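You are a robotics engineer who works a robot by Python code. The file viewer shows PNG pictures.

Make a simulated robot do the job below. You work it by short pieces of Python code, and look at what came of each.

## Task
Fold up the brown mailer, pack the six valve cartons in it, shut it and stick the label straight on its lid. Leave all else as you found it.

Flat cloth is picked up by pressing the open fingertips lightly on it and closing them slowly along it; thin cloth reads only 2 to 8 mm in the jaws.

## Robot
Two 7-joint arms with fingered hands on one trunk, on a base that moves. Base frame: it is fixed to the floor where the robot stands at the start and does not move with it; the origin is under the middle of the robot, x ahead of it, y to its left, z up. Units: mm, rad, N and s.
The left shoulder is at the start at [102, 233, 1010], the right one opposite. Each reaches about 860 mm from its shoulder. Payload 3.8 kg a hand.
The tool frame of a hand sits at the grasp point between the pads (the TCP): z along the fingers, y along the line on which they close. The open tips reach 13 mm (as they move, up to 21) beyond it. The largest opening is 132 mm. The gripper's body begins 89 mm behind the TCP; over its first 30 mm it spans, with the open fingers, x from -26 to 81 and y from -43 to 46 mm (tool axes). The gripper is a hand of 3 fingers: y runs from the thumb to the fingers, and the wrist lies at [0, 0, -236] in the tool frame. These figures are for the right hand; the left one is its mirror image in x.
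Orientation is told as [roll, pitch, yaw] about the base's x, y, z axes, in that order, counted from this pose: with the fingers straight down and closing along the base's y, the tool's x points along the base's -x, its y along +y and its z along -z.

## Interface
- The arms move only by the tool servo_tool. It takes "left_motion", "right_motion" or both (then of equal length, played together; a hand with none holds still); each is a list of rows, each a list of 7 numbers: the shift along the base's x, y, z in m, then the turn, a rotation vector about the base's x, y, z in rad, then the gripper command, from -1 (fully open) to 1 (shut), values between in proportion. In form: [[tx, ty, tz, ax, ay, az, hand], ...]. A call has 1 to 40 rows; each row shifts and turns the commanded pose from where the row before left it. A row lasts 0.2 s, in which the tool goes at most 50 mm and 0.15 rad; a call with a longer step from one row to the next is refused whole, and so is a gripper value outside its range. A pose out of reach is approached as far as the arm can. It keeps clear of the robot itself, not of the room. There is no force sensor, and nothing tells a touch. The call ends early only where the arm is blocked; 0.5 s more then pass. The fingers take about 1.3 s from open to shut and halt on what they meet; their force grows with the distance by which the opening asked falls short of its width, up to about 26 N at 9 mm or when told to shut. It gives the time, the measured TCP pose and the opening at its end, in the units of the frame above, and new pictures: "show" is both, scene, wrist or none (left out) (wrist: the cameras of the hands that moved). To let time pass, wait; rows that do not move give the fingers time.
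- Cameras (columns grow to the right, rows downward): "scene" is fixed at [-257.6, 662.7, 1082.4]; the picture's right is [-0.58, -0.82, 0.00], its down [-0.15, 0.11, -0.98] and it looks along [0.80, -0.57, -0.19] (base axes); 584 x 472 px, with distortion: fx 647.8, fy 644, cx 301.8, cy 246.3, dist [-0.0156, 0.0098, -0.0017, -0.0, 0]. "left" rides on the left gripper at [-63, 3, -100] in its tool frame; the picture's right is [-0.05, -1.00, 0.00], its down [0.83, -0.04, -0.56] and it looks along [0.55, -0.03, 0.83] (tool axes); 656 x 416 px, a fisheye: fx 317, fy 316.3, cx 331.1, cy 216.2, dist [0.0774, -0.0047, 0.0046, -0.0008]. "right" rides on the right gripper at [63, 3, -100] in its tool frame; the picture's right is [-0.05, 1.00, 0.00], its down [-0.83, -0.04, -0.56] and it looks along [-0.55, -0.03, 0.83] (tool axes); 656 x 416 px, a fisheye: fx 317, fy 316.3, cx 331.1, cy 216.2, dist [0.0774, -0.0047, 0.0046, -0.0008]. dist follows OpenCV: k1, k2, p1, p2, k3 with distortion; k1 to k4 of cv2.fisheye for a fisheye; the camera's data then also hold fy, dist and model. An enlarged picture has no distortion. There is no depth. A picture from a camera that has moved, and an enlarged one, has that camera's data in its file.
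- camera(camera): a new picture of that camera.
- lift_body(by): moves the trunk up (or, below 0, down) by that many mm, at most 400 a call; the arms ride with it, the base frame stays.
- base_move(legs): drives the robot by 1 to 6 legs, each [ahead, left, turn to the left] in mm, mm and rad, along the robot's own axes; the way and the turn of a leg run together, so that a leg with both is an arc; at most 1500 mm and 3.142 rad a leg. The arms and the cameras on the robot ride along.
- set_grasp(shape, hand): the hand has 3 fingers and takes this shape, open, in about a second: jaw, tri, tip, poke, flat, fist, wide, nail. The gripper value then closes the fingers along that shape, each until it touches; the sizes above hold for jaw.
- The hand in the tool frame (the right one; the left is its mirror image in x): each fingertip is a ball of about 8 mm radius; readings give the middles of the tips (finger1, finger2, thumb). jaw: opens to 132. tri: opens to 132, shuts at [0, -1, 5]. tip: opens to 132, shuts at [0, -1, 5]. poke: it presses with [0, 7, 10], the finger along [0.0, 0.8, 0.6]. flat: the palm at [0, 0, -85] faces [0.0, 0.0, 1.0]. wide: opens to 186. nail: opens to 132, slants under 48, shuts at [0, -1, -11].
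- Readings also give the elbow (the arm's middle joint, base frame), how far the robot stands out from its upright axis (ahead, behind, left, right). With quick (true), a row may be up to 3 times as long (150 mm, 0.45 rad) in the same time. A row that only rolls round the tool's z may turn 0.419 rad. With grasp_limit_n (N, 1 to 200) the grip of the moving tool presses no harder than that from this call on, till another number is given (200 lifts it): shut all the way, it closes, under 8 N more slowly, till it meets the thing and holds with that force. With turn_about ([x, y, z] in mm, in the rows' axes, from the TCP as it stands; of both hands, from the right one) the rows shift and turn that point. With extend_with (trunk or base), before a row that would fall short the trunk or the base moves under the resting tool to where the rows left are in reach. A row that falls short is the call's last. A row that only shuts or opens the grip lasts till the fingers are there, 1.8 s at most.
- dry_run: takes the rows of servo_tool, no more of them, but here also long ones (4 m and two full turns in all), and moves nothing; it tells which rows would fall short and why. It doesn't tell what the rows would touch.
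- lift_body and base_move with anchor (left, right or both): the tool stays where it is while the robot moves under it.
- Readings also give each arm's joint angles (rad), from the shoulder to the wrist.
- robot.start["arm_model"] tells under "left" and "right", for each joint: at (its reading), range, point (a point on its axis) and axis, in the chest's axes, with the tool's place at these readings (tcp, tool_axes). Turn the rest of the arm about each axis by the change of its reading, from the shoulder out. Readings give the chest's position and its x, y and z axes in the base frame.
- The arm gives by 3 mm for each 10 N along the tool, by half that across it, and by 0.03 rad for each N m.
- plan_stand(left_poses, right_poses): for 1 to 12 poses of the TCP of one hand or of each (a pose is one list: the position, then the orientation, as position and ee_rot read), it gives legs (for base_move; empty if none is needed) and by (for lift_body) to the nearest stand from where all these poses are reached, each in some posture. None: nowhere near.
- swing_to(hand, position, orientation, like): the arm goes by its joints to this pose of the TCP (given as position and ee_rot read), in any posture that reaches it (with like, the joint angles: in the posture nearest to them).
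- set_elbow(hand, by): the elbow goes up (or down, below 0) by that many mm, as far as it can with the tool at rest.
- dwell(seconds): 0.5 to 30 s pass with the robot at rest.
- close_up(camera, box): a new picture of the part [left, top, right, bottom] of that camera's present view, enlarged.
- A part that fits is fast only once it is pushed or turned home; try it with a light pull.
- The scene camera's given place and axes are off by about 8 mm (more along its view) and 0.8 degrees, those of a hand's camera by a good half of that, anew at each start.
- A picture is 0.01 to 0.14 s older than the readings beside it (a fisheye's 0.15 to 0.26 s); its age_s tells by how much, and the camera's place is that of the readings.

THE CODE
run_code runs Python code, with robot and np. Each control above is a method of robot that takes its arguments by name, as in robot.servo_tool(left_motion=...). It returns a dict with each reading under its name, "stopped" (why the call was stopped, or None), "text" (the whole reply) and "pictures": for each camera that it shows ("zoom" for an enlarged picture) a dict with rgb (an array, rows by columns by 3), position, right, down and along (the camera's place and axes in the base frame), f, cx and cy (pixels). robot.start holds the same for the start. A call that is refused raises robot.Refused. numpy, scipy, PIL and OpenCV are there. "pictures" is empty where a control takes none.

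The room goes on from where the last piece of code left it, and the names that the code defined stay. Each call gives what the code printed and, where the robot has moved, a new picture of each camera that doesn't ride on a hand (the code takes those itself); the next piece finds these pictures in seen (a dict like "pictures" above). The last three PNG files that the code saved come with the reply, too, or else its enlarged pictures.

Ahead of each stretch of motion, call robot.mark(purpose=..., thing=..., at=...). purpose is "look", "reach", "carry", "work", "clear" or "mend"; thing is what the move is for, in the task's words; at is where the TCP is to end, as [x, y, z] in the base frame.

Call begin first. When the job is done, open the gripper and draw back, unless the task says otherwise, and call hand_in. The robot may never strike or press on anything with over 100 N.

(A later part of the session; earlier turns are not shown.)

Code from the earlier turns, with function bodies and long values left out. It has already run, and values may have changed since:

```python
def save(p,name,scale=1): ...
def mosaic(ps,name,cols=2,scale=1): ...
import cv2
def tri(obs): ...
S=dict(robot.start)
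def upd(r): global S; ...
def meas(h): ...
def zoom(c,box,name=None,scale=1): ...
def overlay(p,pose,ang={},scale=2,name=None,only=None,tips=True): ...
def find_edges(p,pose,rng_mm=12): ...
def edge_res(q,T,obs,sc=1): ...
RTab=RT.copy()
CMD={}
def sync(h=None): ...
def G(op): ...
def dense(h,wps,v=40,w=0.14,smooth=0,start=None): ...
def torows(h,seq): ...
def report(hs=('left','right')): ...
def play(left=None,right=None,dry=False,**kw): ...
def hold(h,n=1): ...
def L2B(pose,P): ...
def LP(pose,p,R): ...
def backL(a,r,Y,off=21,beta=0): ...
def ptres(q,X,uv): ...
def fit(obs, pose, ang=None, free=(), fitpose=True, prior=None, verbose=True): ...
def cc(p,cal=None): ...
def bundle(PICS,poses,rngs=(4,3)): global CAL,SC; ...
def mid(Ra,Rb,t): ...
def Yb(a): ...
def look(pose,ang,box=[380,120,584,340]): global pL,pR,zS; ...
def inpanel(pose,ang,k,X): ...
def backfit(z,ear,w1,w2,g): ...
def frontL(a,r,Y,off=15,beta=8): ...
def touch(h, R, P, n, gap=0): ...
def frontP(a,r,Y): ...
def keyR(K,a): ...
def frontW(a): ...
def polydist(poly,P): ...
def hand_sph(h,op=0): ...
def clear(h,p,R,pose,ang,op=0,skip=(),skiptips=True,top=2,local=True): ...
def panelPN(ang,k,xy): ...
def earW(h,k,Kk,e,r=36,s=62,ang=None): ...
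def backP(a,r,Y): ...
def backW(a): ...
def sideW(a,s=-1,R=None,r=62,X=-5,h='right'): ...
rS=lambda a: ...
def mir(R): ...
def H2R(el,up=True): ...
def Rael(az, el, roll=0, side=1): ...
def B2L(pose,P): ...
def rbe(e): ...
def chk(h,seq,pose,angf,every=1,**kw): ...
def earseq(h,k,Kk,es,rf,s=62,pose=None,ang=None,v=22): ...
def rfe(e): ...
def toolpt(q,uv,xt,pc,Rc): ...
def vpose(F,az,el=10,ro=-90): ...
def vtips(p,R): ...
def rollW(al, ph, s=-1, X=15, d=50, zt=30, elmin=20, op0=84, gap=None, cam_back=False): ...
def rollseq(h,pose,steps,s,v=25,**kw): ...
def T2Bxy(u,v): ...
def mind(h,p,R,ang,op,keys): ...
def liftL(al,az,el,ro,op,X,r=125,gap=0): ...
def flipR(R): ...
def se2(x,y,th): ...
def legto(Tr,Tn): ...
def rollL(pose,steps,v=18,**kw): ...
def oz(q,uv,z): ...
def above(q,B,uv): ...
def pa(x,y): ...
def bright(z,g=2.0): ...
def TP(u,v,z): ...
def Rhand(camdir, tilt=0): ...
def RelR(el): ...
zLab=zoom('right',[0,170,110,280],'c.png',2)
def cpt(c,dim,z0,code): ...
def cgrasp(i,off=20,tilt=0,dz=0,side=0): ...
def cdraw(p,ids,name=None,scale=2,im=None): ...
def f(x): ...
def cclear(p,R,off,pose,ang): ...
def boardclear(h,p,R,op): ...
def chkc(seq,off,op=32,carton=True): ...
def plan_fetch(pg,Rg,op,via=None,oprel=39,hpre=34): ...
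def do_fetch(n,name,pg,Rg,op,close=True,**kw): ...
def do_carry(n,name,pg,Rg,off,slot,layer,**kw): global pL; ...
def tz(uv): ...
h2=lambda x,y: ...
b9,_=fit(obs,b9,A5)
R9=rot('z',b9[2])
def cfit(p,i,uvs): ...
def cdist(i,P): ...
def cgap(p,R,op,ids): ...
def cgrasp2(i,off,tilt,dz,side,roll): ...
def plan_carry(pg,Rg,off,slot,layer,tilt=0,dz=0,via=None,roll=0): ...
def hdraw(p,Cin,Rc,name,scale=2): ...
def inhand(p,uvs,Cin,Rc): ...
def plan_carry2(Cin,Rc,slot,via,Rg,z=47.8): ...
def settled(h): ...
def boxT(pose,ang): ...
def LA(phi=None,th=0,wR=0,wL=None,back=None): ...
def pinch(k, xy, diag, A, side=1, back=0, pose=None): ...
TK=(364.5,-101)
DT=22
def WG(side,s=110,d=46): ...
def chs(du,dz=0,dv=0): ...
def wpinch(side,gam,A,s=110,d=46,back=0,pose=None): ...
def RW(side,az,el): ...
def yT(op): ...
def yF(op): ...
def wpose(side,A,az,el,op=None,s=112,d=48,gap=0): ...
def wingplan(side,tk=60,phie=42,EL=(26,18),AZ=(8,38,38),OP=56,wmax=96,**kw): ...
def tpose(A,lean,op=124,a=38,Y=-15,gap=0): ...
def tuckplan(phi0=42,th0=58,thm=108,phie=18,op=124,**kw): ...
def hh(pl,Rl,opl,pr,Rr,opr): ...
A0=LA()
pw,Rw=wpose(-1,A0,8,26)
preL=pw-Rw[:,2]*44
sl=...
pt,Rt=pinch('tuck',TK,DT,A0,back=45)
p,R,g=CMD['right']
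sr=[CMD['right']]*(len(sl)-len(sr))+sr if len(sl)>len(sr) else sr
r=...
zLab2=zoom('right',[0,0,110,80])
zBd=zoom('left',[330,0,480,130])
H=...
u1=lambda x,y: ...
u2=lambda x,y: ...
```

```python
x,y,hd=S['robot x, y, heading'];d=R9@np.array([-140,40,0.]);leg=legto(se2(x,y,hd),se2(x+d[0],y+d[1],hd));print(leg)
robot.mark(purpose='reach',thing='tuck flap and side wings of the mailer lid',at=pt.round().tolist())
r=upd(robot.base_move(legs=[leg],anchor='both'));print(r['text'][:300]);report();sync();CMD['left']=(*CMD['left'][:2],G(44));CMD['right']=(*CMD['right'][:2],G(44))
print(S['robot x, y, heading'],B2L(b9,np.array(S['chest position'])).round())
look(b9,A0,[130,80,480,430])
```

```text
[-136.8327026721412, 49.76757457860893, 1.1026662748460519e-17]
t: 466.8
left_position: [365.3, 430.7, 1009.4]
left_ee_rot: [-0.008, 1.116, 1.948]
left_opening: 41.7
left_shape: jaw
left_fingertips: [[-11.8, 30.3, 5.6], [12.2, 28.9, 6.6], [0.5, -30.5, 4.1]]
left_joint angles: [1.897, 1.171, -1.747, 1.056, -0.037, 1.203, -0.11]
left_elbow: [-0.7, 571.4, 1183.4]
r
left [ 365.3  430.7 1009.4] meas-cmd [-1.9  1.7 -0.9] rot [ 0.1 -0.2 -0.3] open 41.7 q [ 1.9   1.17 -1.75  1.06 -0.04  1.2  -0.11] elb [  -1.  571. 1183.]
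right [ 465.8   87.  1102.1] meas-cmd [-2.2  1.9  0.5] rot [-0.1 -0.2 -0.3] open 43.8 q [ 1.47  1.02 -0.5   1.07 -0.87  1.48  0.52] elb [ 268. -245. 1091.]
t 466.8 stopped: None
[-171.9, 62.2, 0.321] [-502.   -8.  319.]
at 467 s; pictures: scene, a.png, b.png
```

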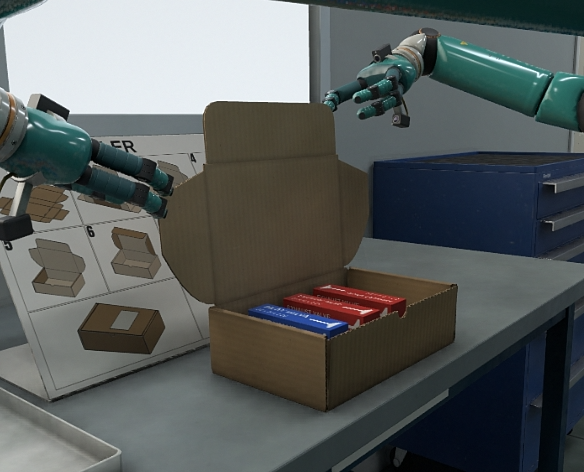

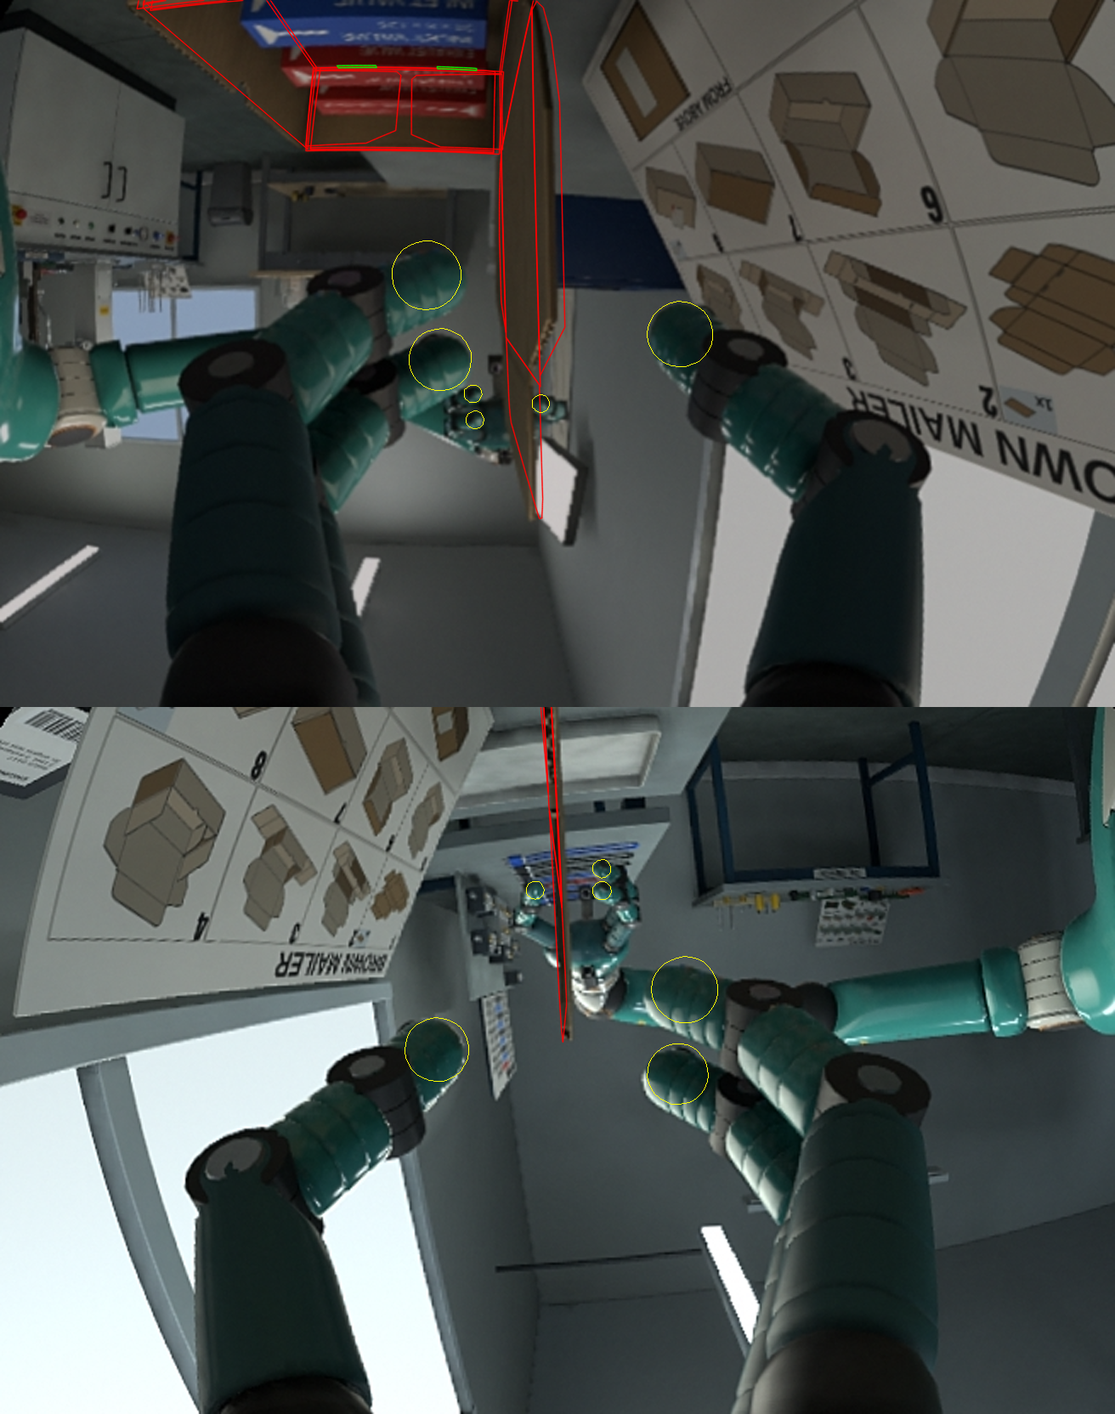

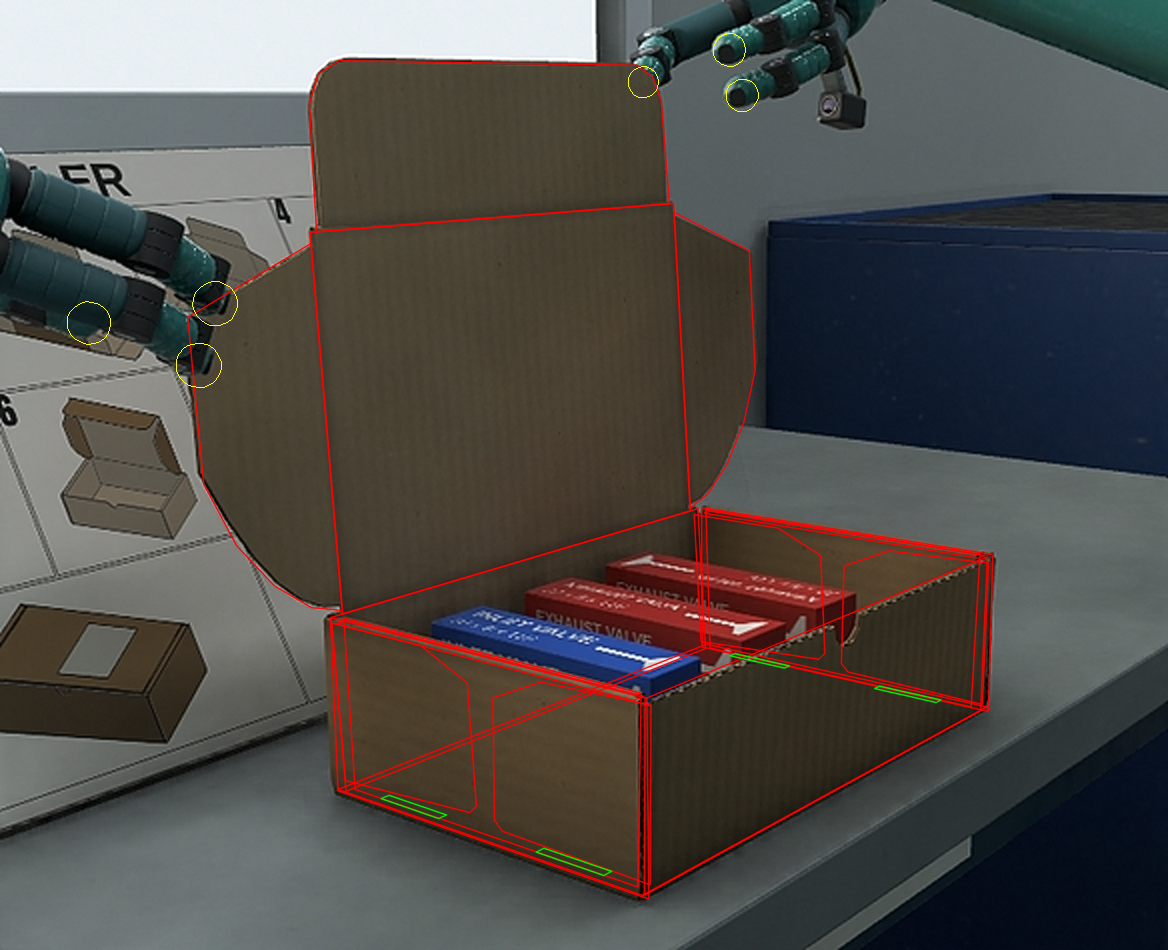

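```python
BK=87;A0=LA()
pt,Rt=pinch('tuck',TK,DT,A0)
s1=dense('right',[(pt-Rt[:,2]*14,Rt,G(30),18),(pt,Rt,G(20),8)])
s2=[(*pinch('tuck',TK,DT,LA(None,th)),1.0) for th in np.linspace(0,120,17)[1:]]
r=play(right=s1+s2,dry=True)
r=play(right=s1+[(pt,Rt,1.0)]*2)
robot.mark(purpose='work',thing='fold the tuck flap of the mailer lid',at=s2[-1][0].round().tolist())
r=play(right=s2[:8])
look(b9,LA(None,60),[130,80,480,430])
```

```text
20 rows; dry: every row is in reach
right fingertips at the last pose, as now bent (base frame): [[437.0, 119.0, 994.0], [416.0, 123.0, 984.0], [400.0, 113.0, 1043.0]]
right [ 455.2  124.3 1083.3] meas-cmd [ 0.9 -0.3 -1.6] rot [-0.   0.2  0.3] open 0.0 q [ 1.45  0.97 -0.52  1.13 -0.9   1.4   0.54] elb [ 272. -235. 1078.]
t 470.2 stopped: None
right [ 413.3  113.6 1066.5] meas-cmd [ 0.  -0.6  3.2] rot [ 0.1 -0.3  0.2] open 0.0 q [ 0.96  1.05 -0.22  1.78 -1.14  0.85 -0.18] elb [ 208. -318.  999.]
t 472.4 stopped: None
at 472 s; pictures: scene, a.png, b.png
```

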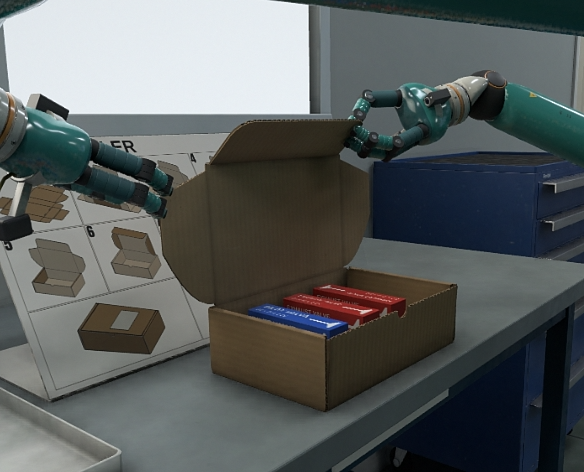

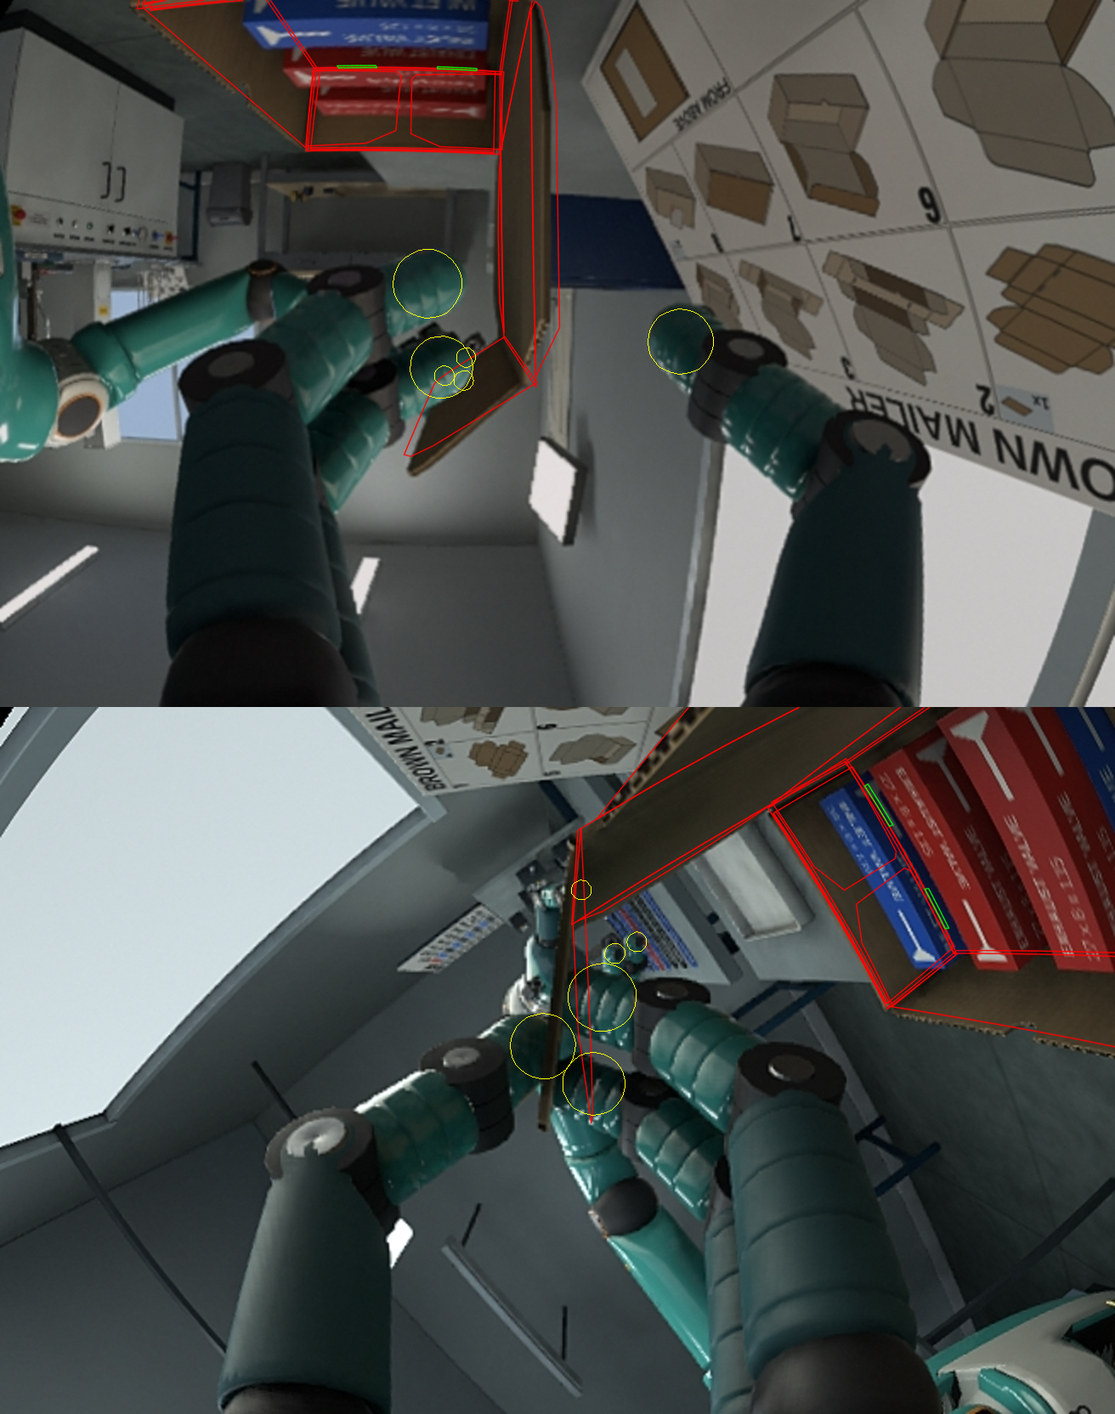

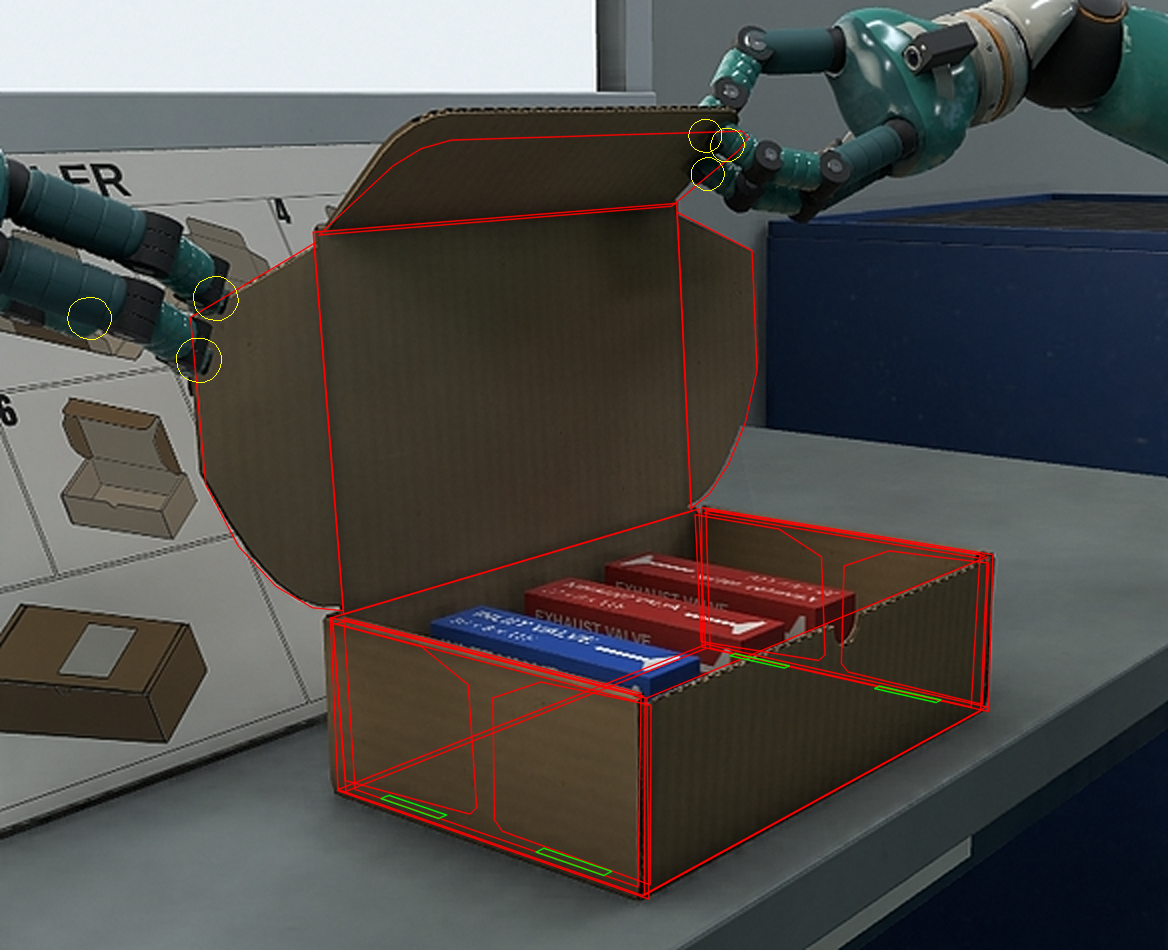

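```python
s2=[(*pinch('tuck',TK,DT,LA(None,th)),1.0) for th in np.linspace(60,126,10)[1:]]
r=play(right=s2)
look(b9,LA(None,116),[130,80,480,430])
```

```text
right [ 413.9  113.2 1013.2] meas-cmd [ 0.6 -1.   1.6] rot [-0.  -0.  -0.4] open 0.0 q [ 0.72  0.55  0.08  1.66 -1.09  0.96 -1.72] elb [ 142. -240.  861.]
t 474.5 stopped: None
at 474 s; pictures: scene, a.png, b.png
```

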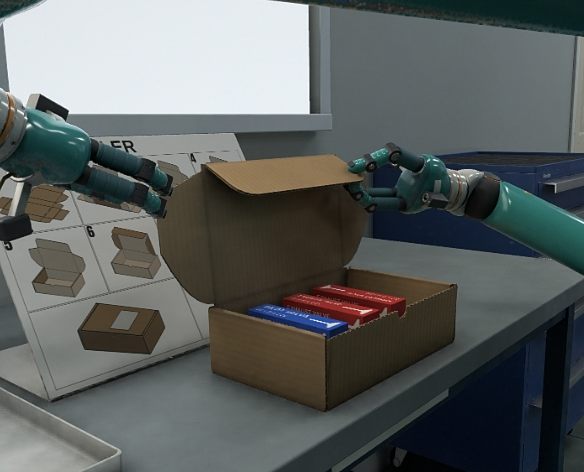

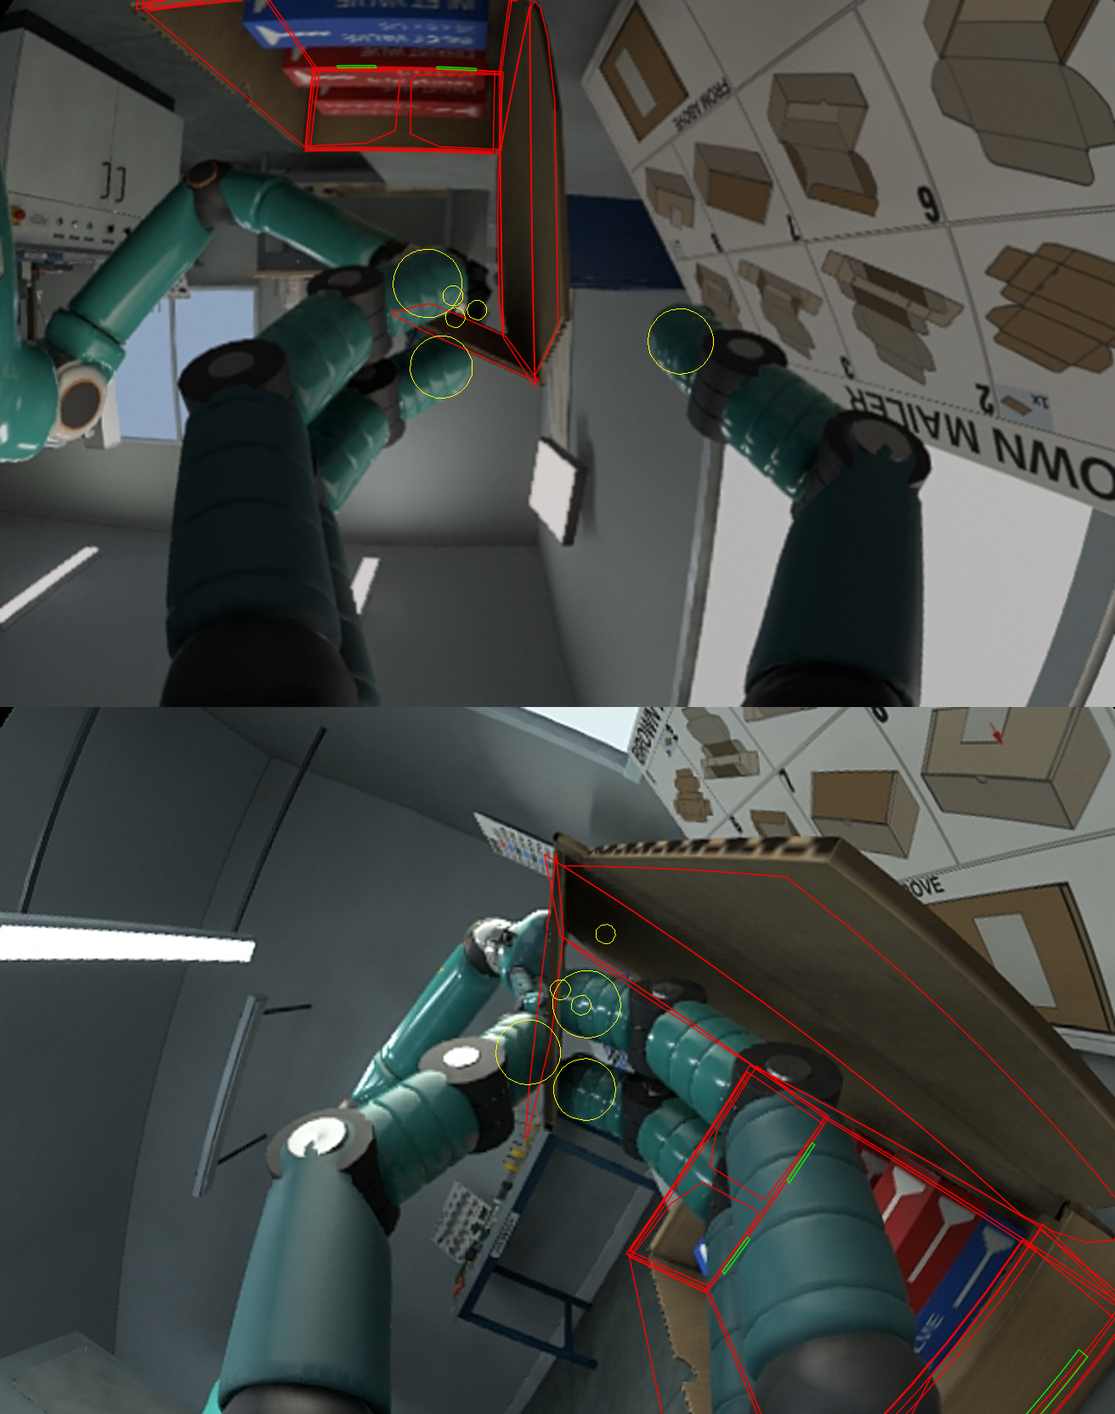

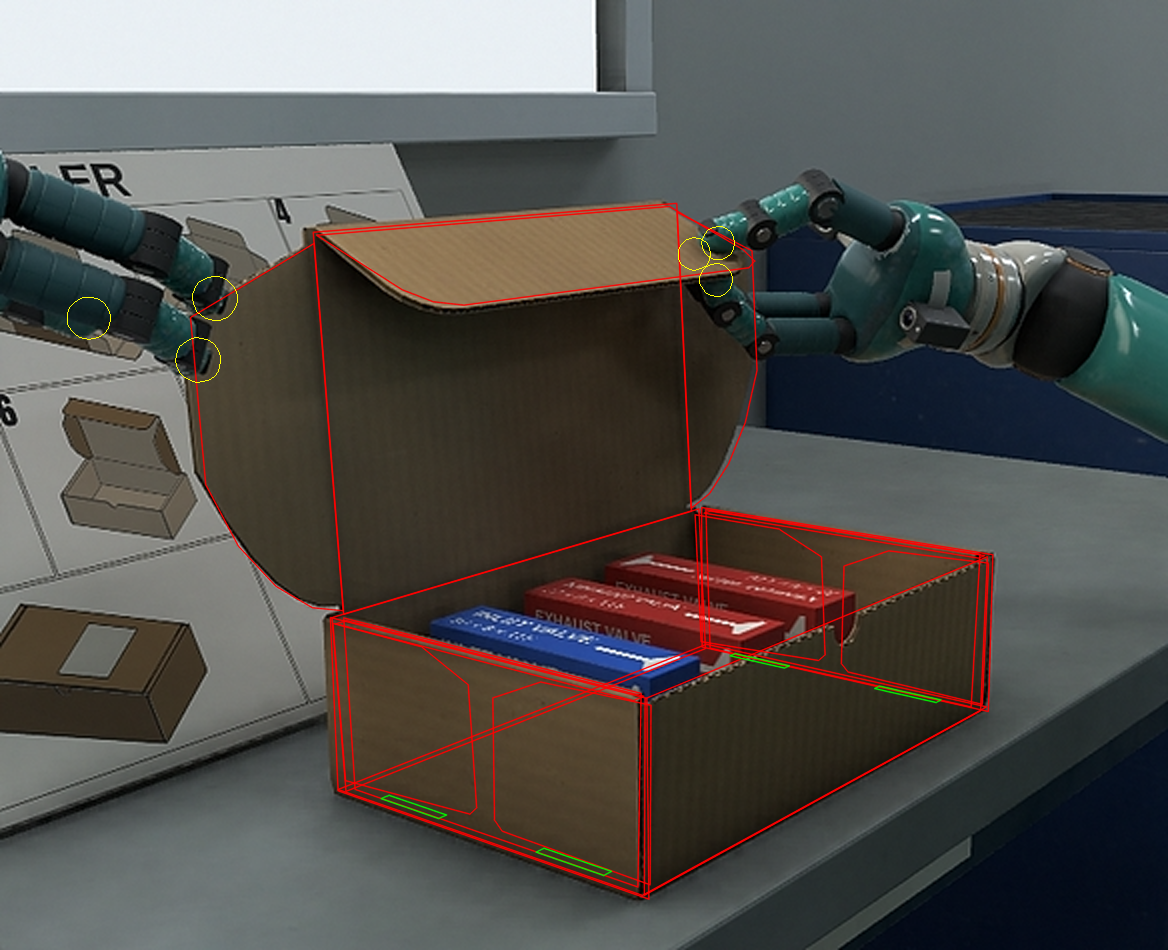

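```python
upd(robot.dwell(seconds=6))
A1=LA(None,62)
s=[(*pinch('tuck',TK,DT,LA(None,th)),1.0) for th in np.linspace(126,68,8)[1:]]
p,R,_=s[-1];s+=[(p,R,G(38))]*2
pwR,RwR=wpose(1,A1,8,26);preR=pwR-RwR[:,2]*44
s2=dense('right',[(p-R[:,2]*22,R,G(40),22),(p-R[:,2]*55,mid(R,RwR,.15),G(44),34),(L2B(b9,(62,-212,240)),mid(R,RwR,.65),G(44)),(preR-RwR[:,2]*8,RwR,G(44)),(preR,RwR,G(44))],v=34,w=.147,smooth=1,start=s[-1])
print(len(s2),[clear('right',p,R,b9,A1,op=(1-g)*66,local=False,skiptips=False,top=1)[0] for p,R,g in s2])
r=play(right=s+s2,dry=True)
if 'every row' in r['text']:
    r=play(right=s)
    robot.mark(purpose='reach',thing='side wings of the mailer lid',at=pwR.round().tolist())
    r=play(right=s2)
    look(b9,A1,[130,80,480,430])
```

```text
11 [(15, 'tuck', 'tipT'), (24, 'tuck', 'tipT'), (35, 'tuck', 'tipT'), (46, 'tuck', 'tipT'), (53, 'wR', 'tipT'), (47, 'wR', 'tipT'), (40, 'wR', 'tipT'), (33, 'wR', 'tipT'), (29, 'wR', 'tipT'), (29, 'wR', 'tipT'), (27, 'wR', 'tipT')]
20 rows; dry: every row is in reach
right fingertips at the last pose, as now bent (base frame): [[465.0, 16.0, 996.0], [465.0, 25.0, 1018.0], [478.0, 21.0, 1007.0]]
right [ 412.3  111.4 1054.6] meas-cmd [ 2.1 -2.  -3. ] rot [-0.4 -0.1  0.1] open 37.2 q [ 0.89  1.02 -0.18  1.81 -1.17  0.81 -0.32] elb [ 197. -322.  980.]
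t 483.3 stopped: None
right [ 472.6   15.5 1007.7] meas-cmd [ 2.5 -2.7 -2.7] rot [0.2 0.2 0.2] open 43.1 q [ 1.15  1.17 -0.43  1.26 -0.88  1.32  0.4 ] elb [ 230. -315. 1054.]
t 485.8 stopped: None
at 486 s; pictures: scene, a.png, b.png
```

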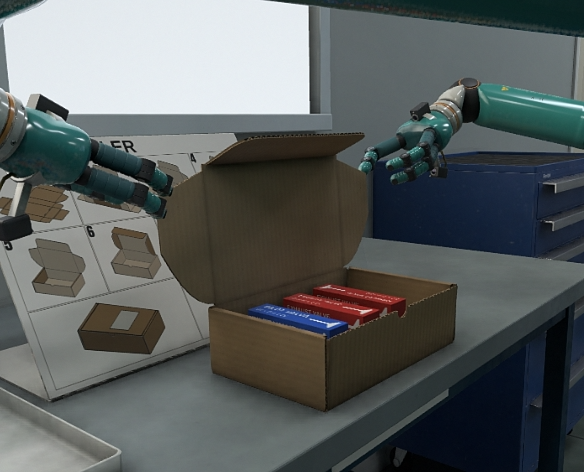

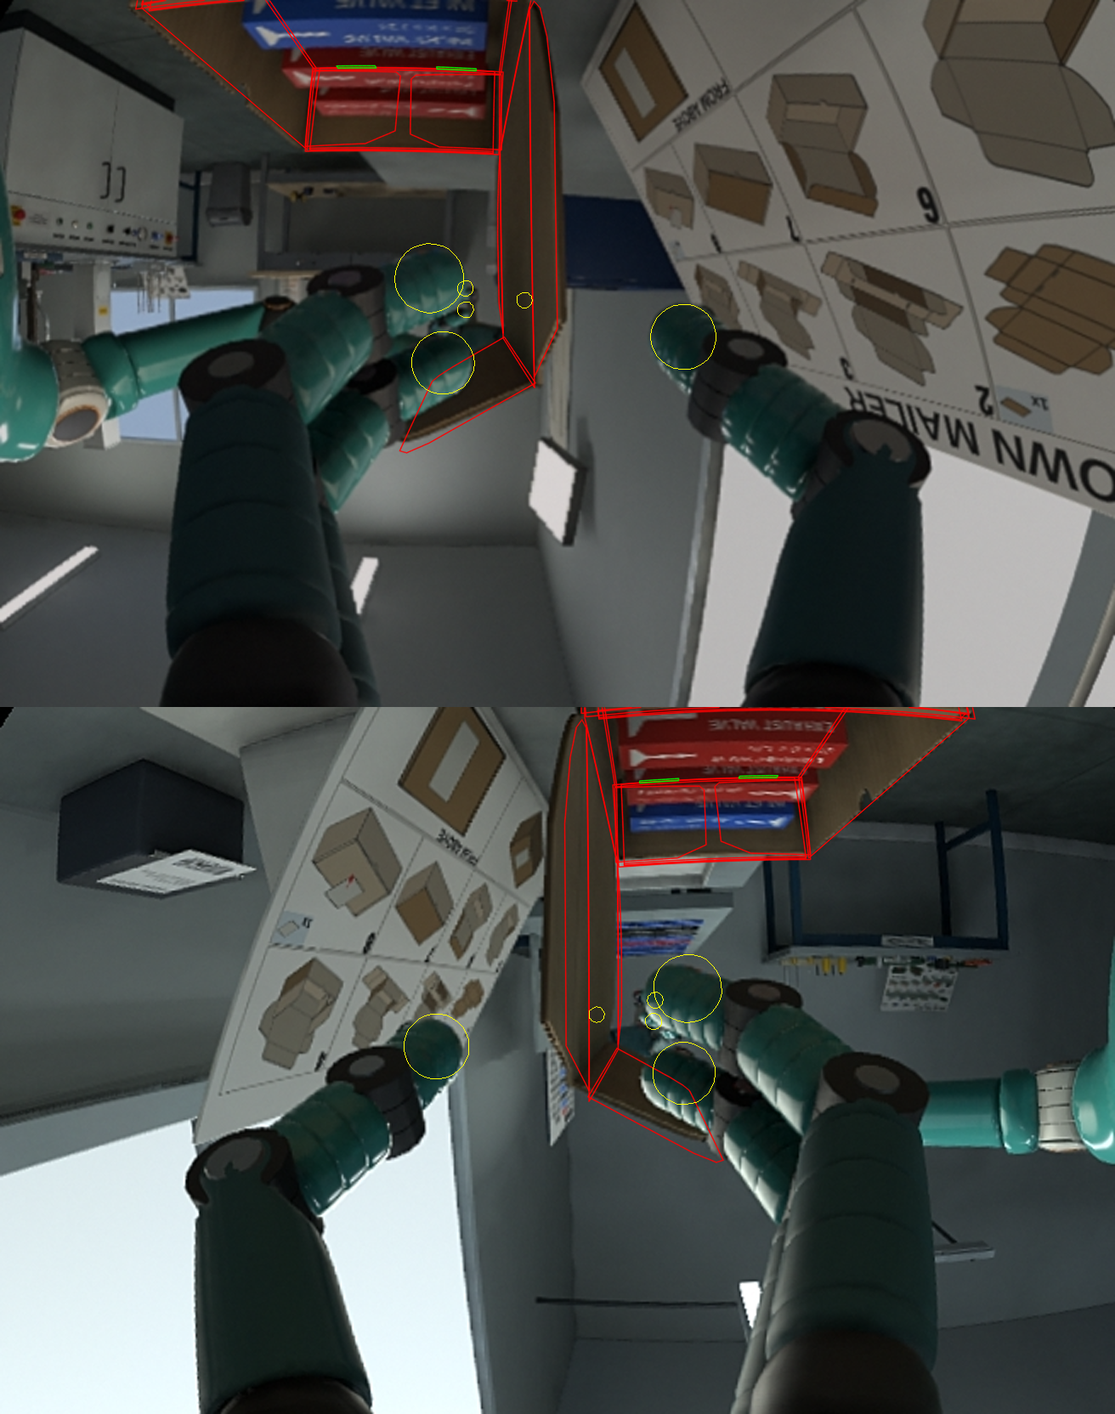

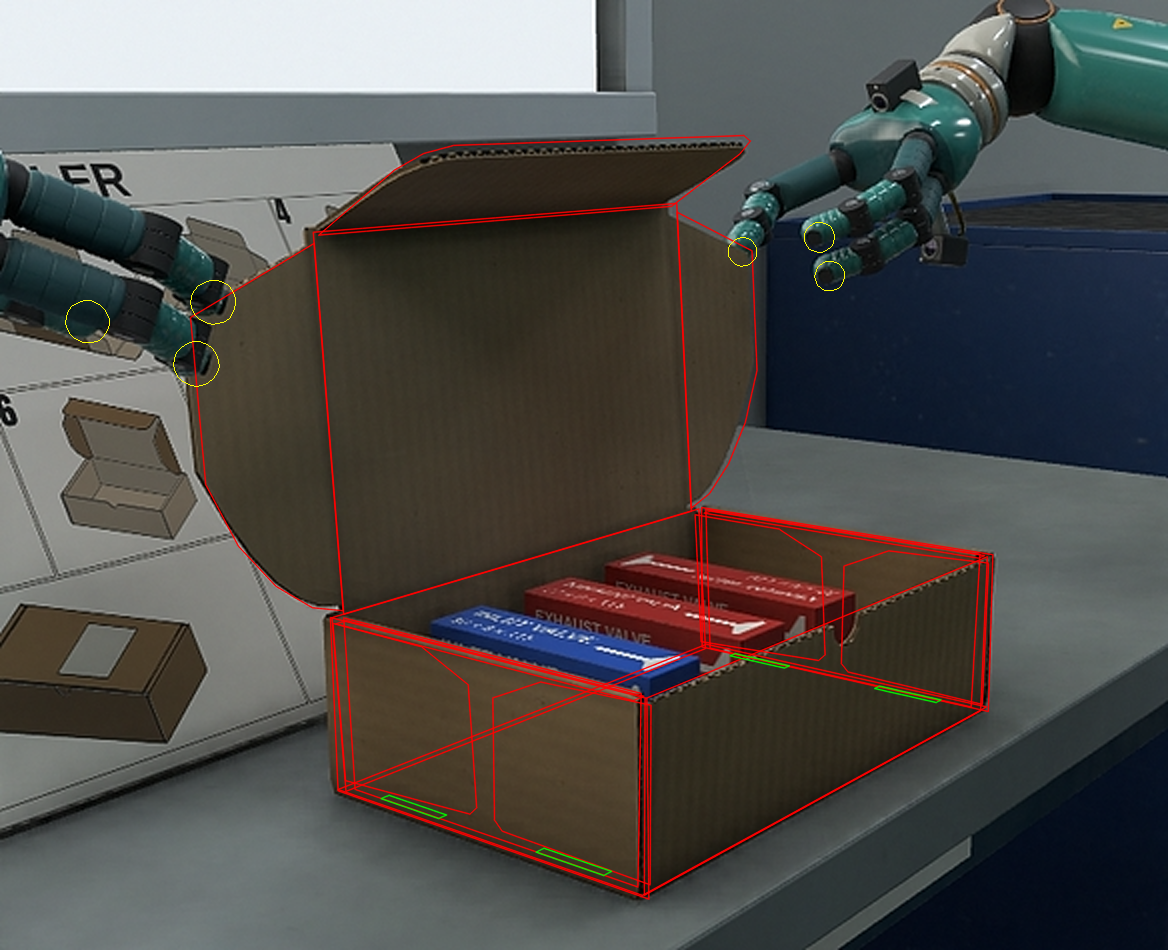

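```python
zLab3=zoom('right',[20,15,170,135])
for h in('left','right'):
    e=np.mean([settled(h) for _ in range(2)],0)-CMD[h][0];print(h,'settled-cmd',e.round(1),'meas-cmd',(meas(h)[0]-CMD[h][0]).round(1))
A1=LA(None,69)
zR=zoom('right',[290,0,590,300]);zL=zoom('left',[60,0,360,300])
mosaic([overlay(zL,b9,A1,scale=1.5,tips=False),overlay(zR,b9,A1,scale=1.5,tips=False)],'a.png',2,1);save(zLab3,'b.png',1.6)
```

```text
left settled-cmd [0.8 0.3 1.7] meas-cmd [1.2 0.2 0.4]
right settled-cmd [ 3.5 -2.1 -0.5] meas-cmd [ 2.5 -2.7 -2.7]
at 486 s; pictures: a.png, b.png
```

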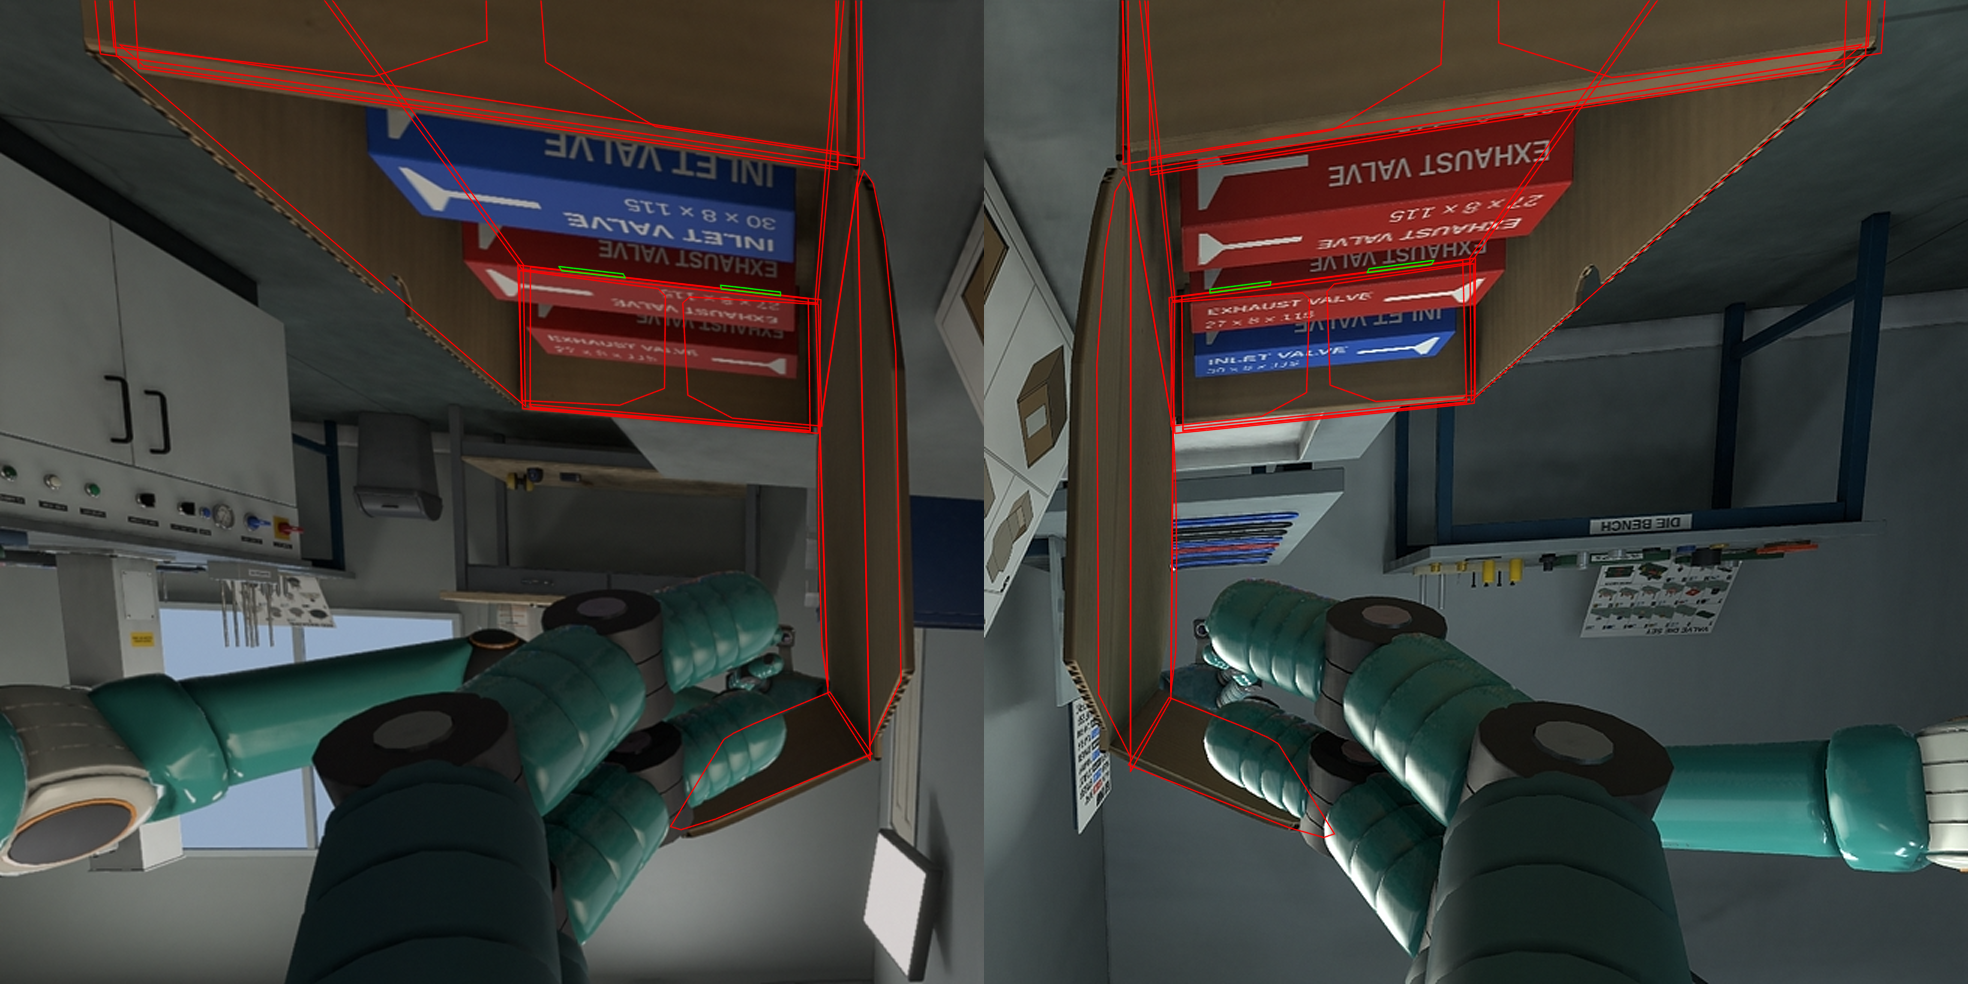

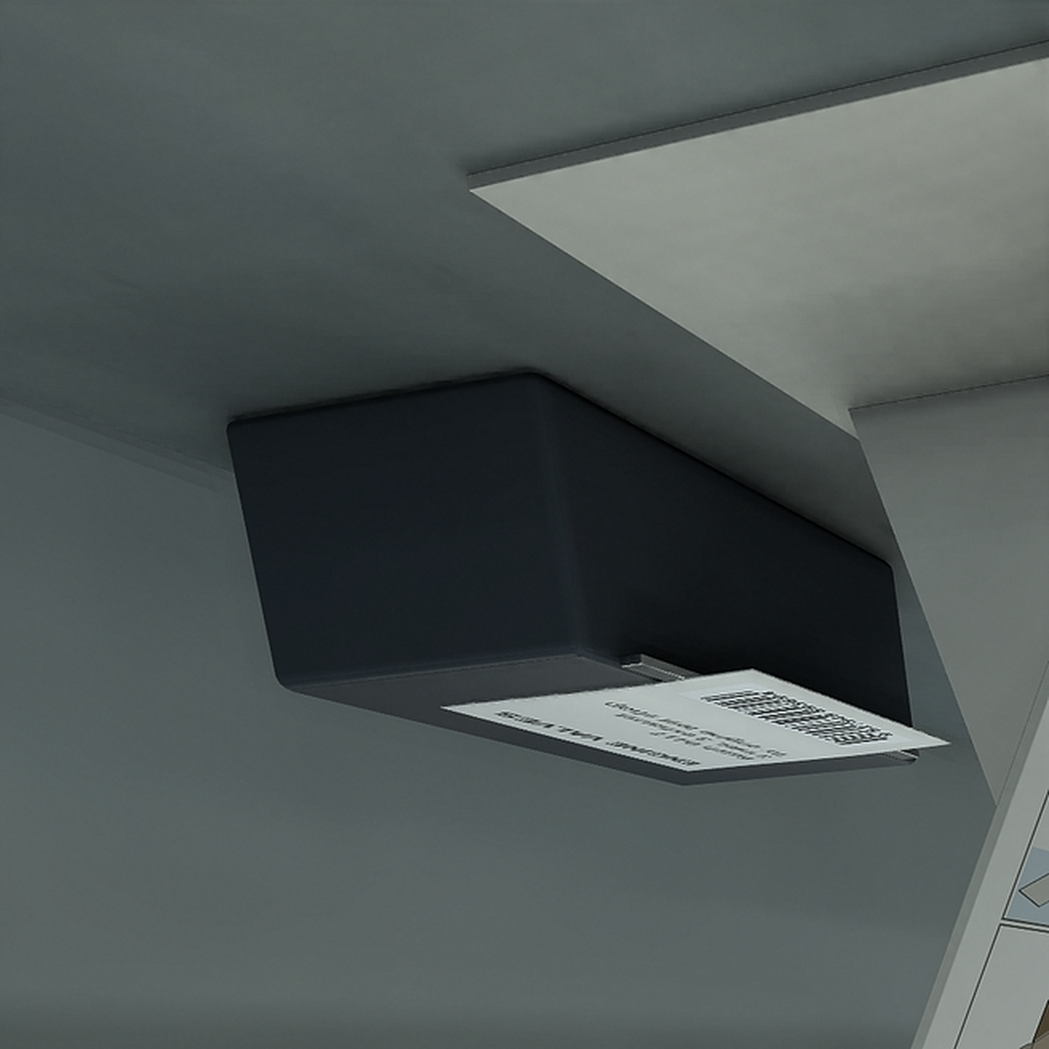

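```python
CMD['right']=(CMD['right'][0]+np.array([2.5,-2.0,-1.0]),*CMD['right'][1:]);CMD['left']=(CMD['left'][0]+np.array([0.8,0,0.5]),*CMD['left'][1:])
a=lambda x,y:np.array([x,y])/1.5;b=lambda x,y:np.array([x-984,y])/1.5
obs=[(zL,'wL',(290,186,-1.5),a(910,672)),(zR,'wR',(290,-186,-1.5),b(1070,660)),
(zL,'front',(-158,128,-1.5),a(97,57)),(zR,'front',(-158,-128,-1.5),b(1874,48)),(zR,'front',(-158,128,-1.5),b(1474,402)),(zL,'front',(-158,-128,-1.5),a(522,405)),
(zL,'lid',(318.5,121.5,-1.5),a(876,758)),(zR,'lid',(318.5,-121.5,-1.5),b(1116,752)),(zL,'wL',(160,121.5,-1.5),a(866,172)),(zR,'wR',(160,-121.5,-1.5),b(1115,172)),
(zL,'back',(158.5,128,-1.5),a(862,160)),(zR,'back',(158.5,-128,-1.5),b(1120,162))]
b10,A10=fit(obs,b9,A1,free=('back','lid','wR','wL','front'))
```

```text
pose [318.7 198.3  14.7 803.3] {'front': 100.1, 'back': 74.1, 'feR': 90.0, 'beR': 90.0, 'outR': 90.0, 'topR': 90.0, 'inR': 90.0, 'feL': 90.0, 'beL': 90.0, 'outL': 90.0, 'topL': 90.0, 'inL': 90.0, 'lid': 12.6, 'tuck': 69.0, 'wR': -1.7, 'wL': -0.1} res [-0.  -1.1 -0.   4.2  0.7 -1.6  0.2 -0.1  1.4 -2.  -0.4 -0.8  0.4 -2.2  0.4  2.8 -0.8  0.5  0.9  2.2  0.9 -1.1 -1.3  0.3]
at 486 s; pictures: none, as the robot has not moved
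```

```python
A1=LA(None,69,back=86.5);A1['front']=88
b10,A10=fit(obs,b9,A1,free=('lid','wR','wL'))
print(B2L(b9,np.r_[b10[:2],803.3]).round(1))
zS=zoom('scene',[130,80,480,430]);overlay(zS,b10,A10,scale=2,name='b.png')
mosaic([overlay(zL,b10,A10,scale=1.5,tips=False),overlay(zR,b10,A10,scale=1.5,tips=False)],'a.png',2,1)
```

```text
pose [334.3 202.6  14.7 803.3] {'front': 88.0, 'back': 86.5, 'feR': 90.0, 'beR': 90.0, 'outR': 90.0, 'topR': 90.0, 'inR': 90.0, 'feL': 90.0, 'beL': 90.0, 'outL': 90.0, 'topL': 90.0, 'inL': 90.0, 'lid': 0.3, 'tuck': 69.0, 'wR': -1.6, 'wL': -0.2} res [ 0.   1.6 -0.   6.9  0.5 -0.8  0.3  0.6  1.2 -1.  -0.2  0.2  0.4  0.6  0.3  5.4 -0.9  2.3  1.   4.2  0.8  0.6 -1.2  2.2]
[0.3 0.5 0. ]
at 486 s; pictures: b.png, a.png
```

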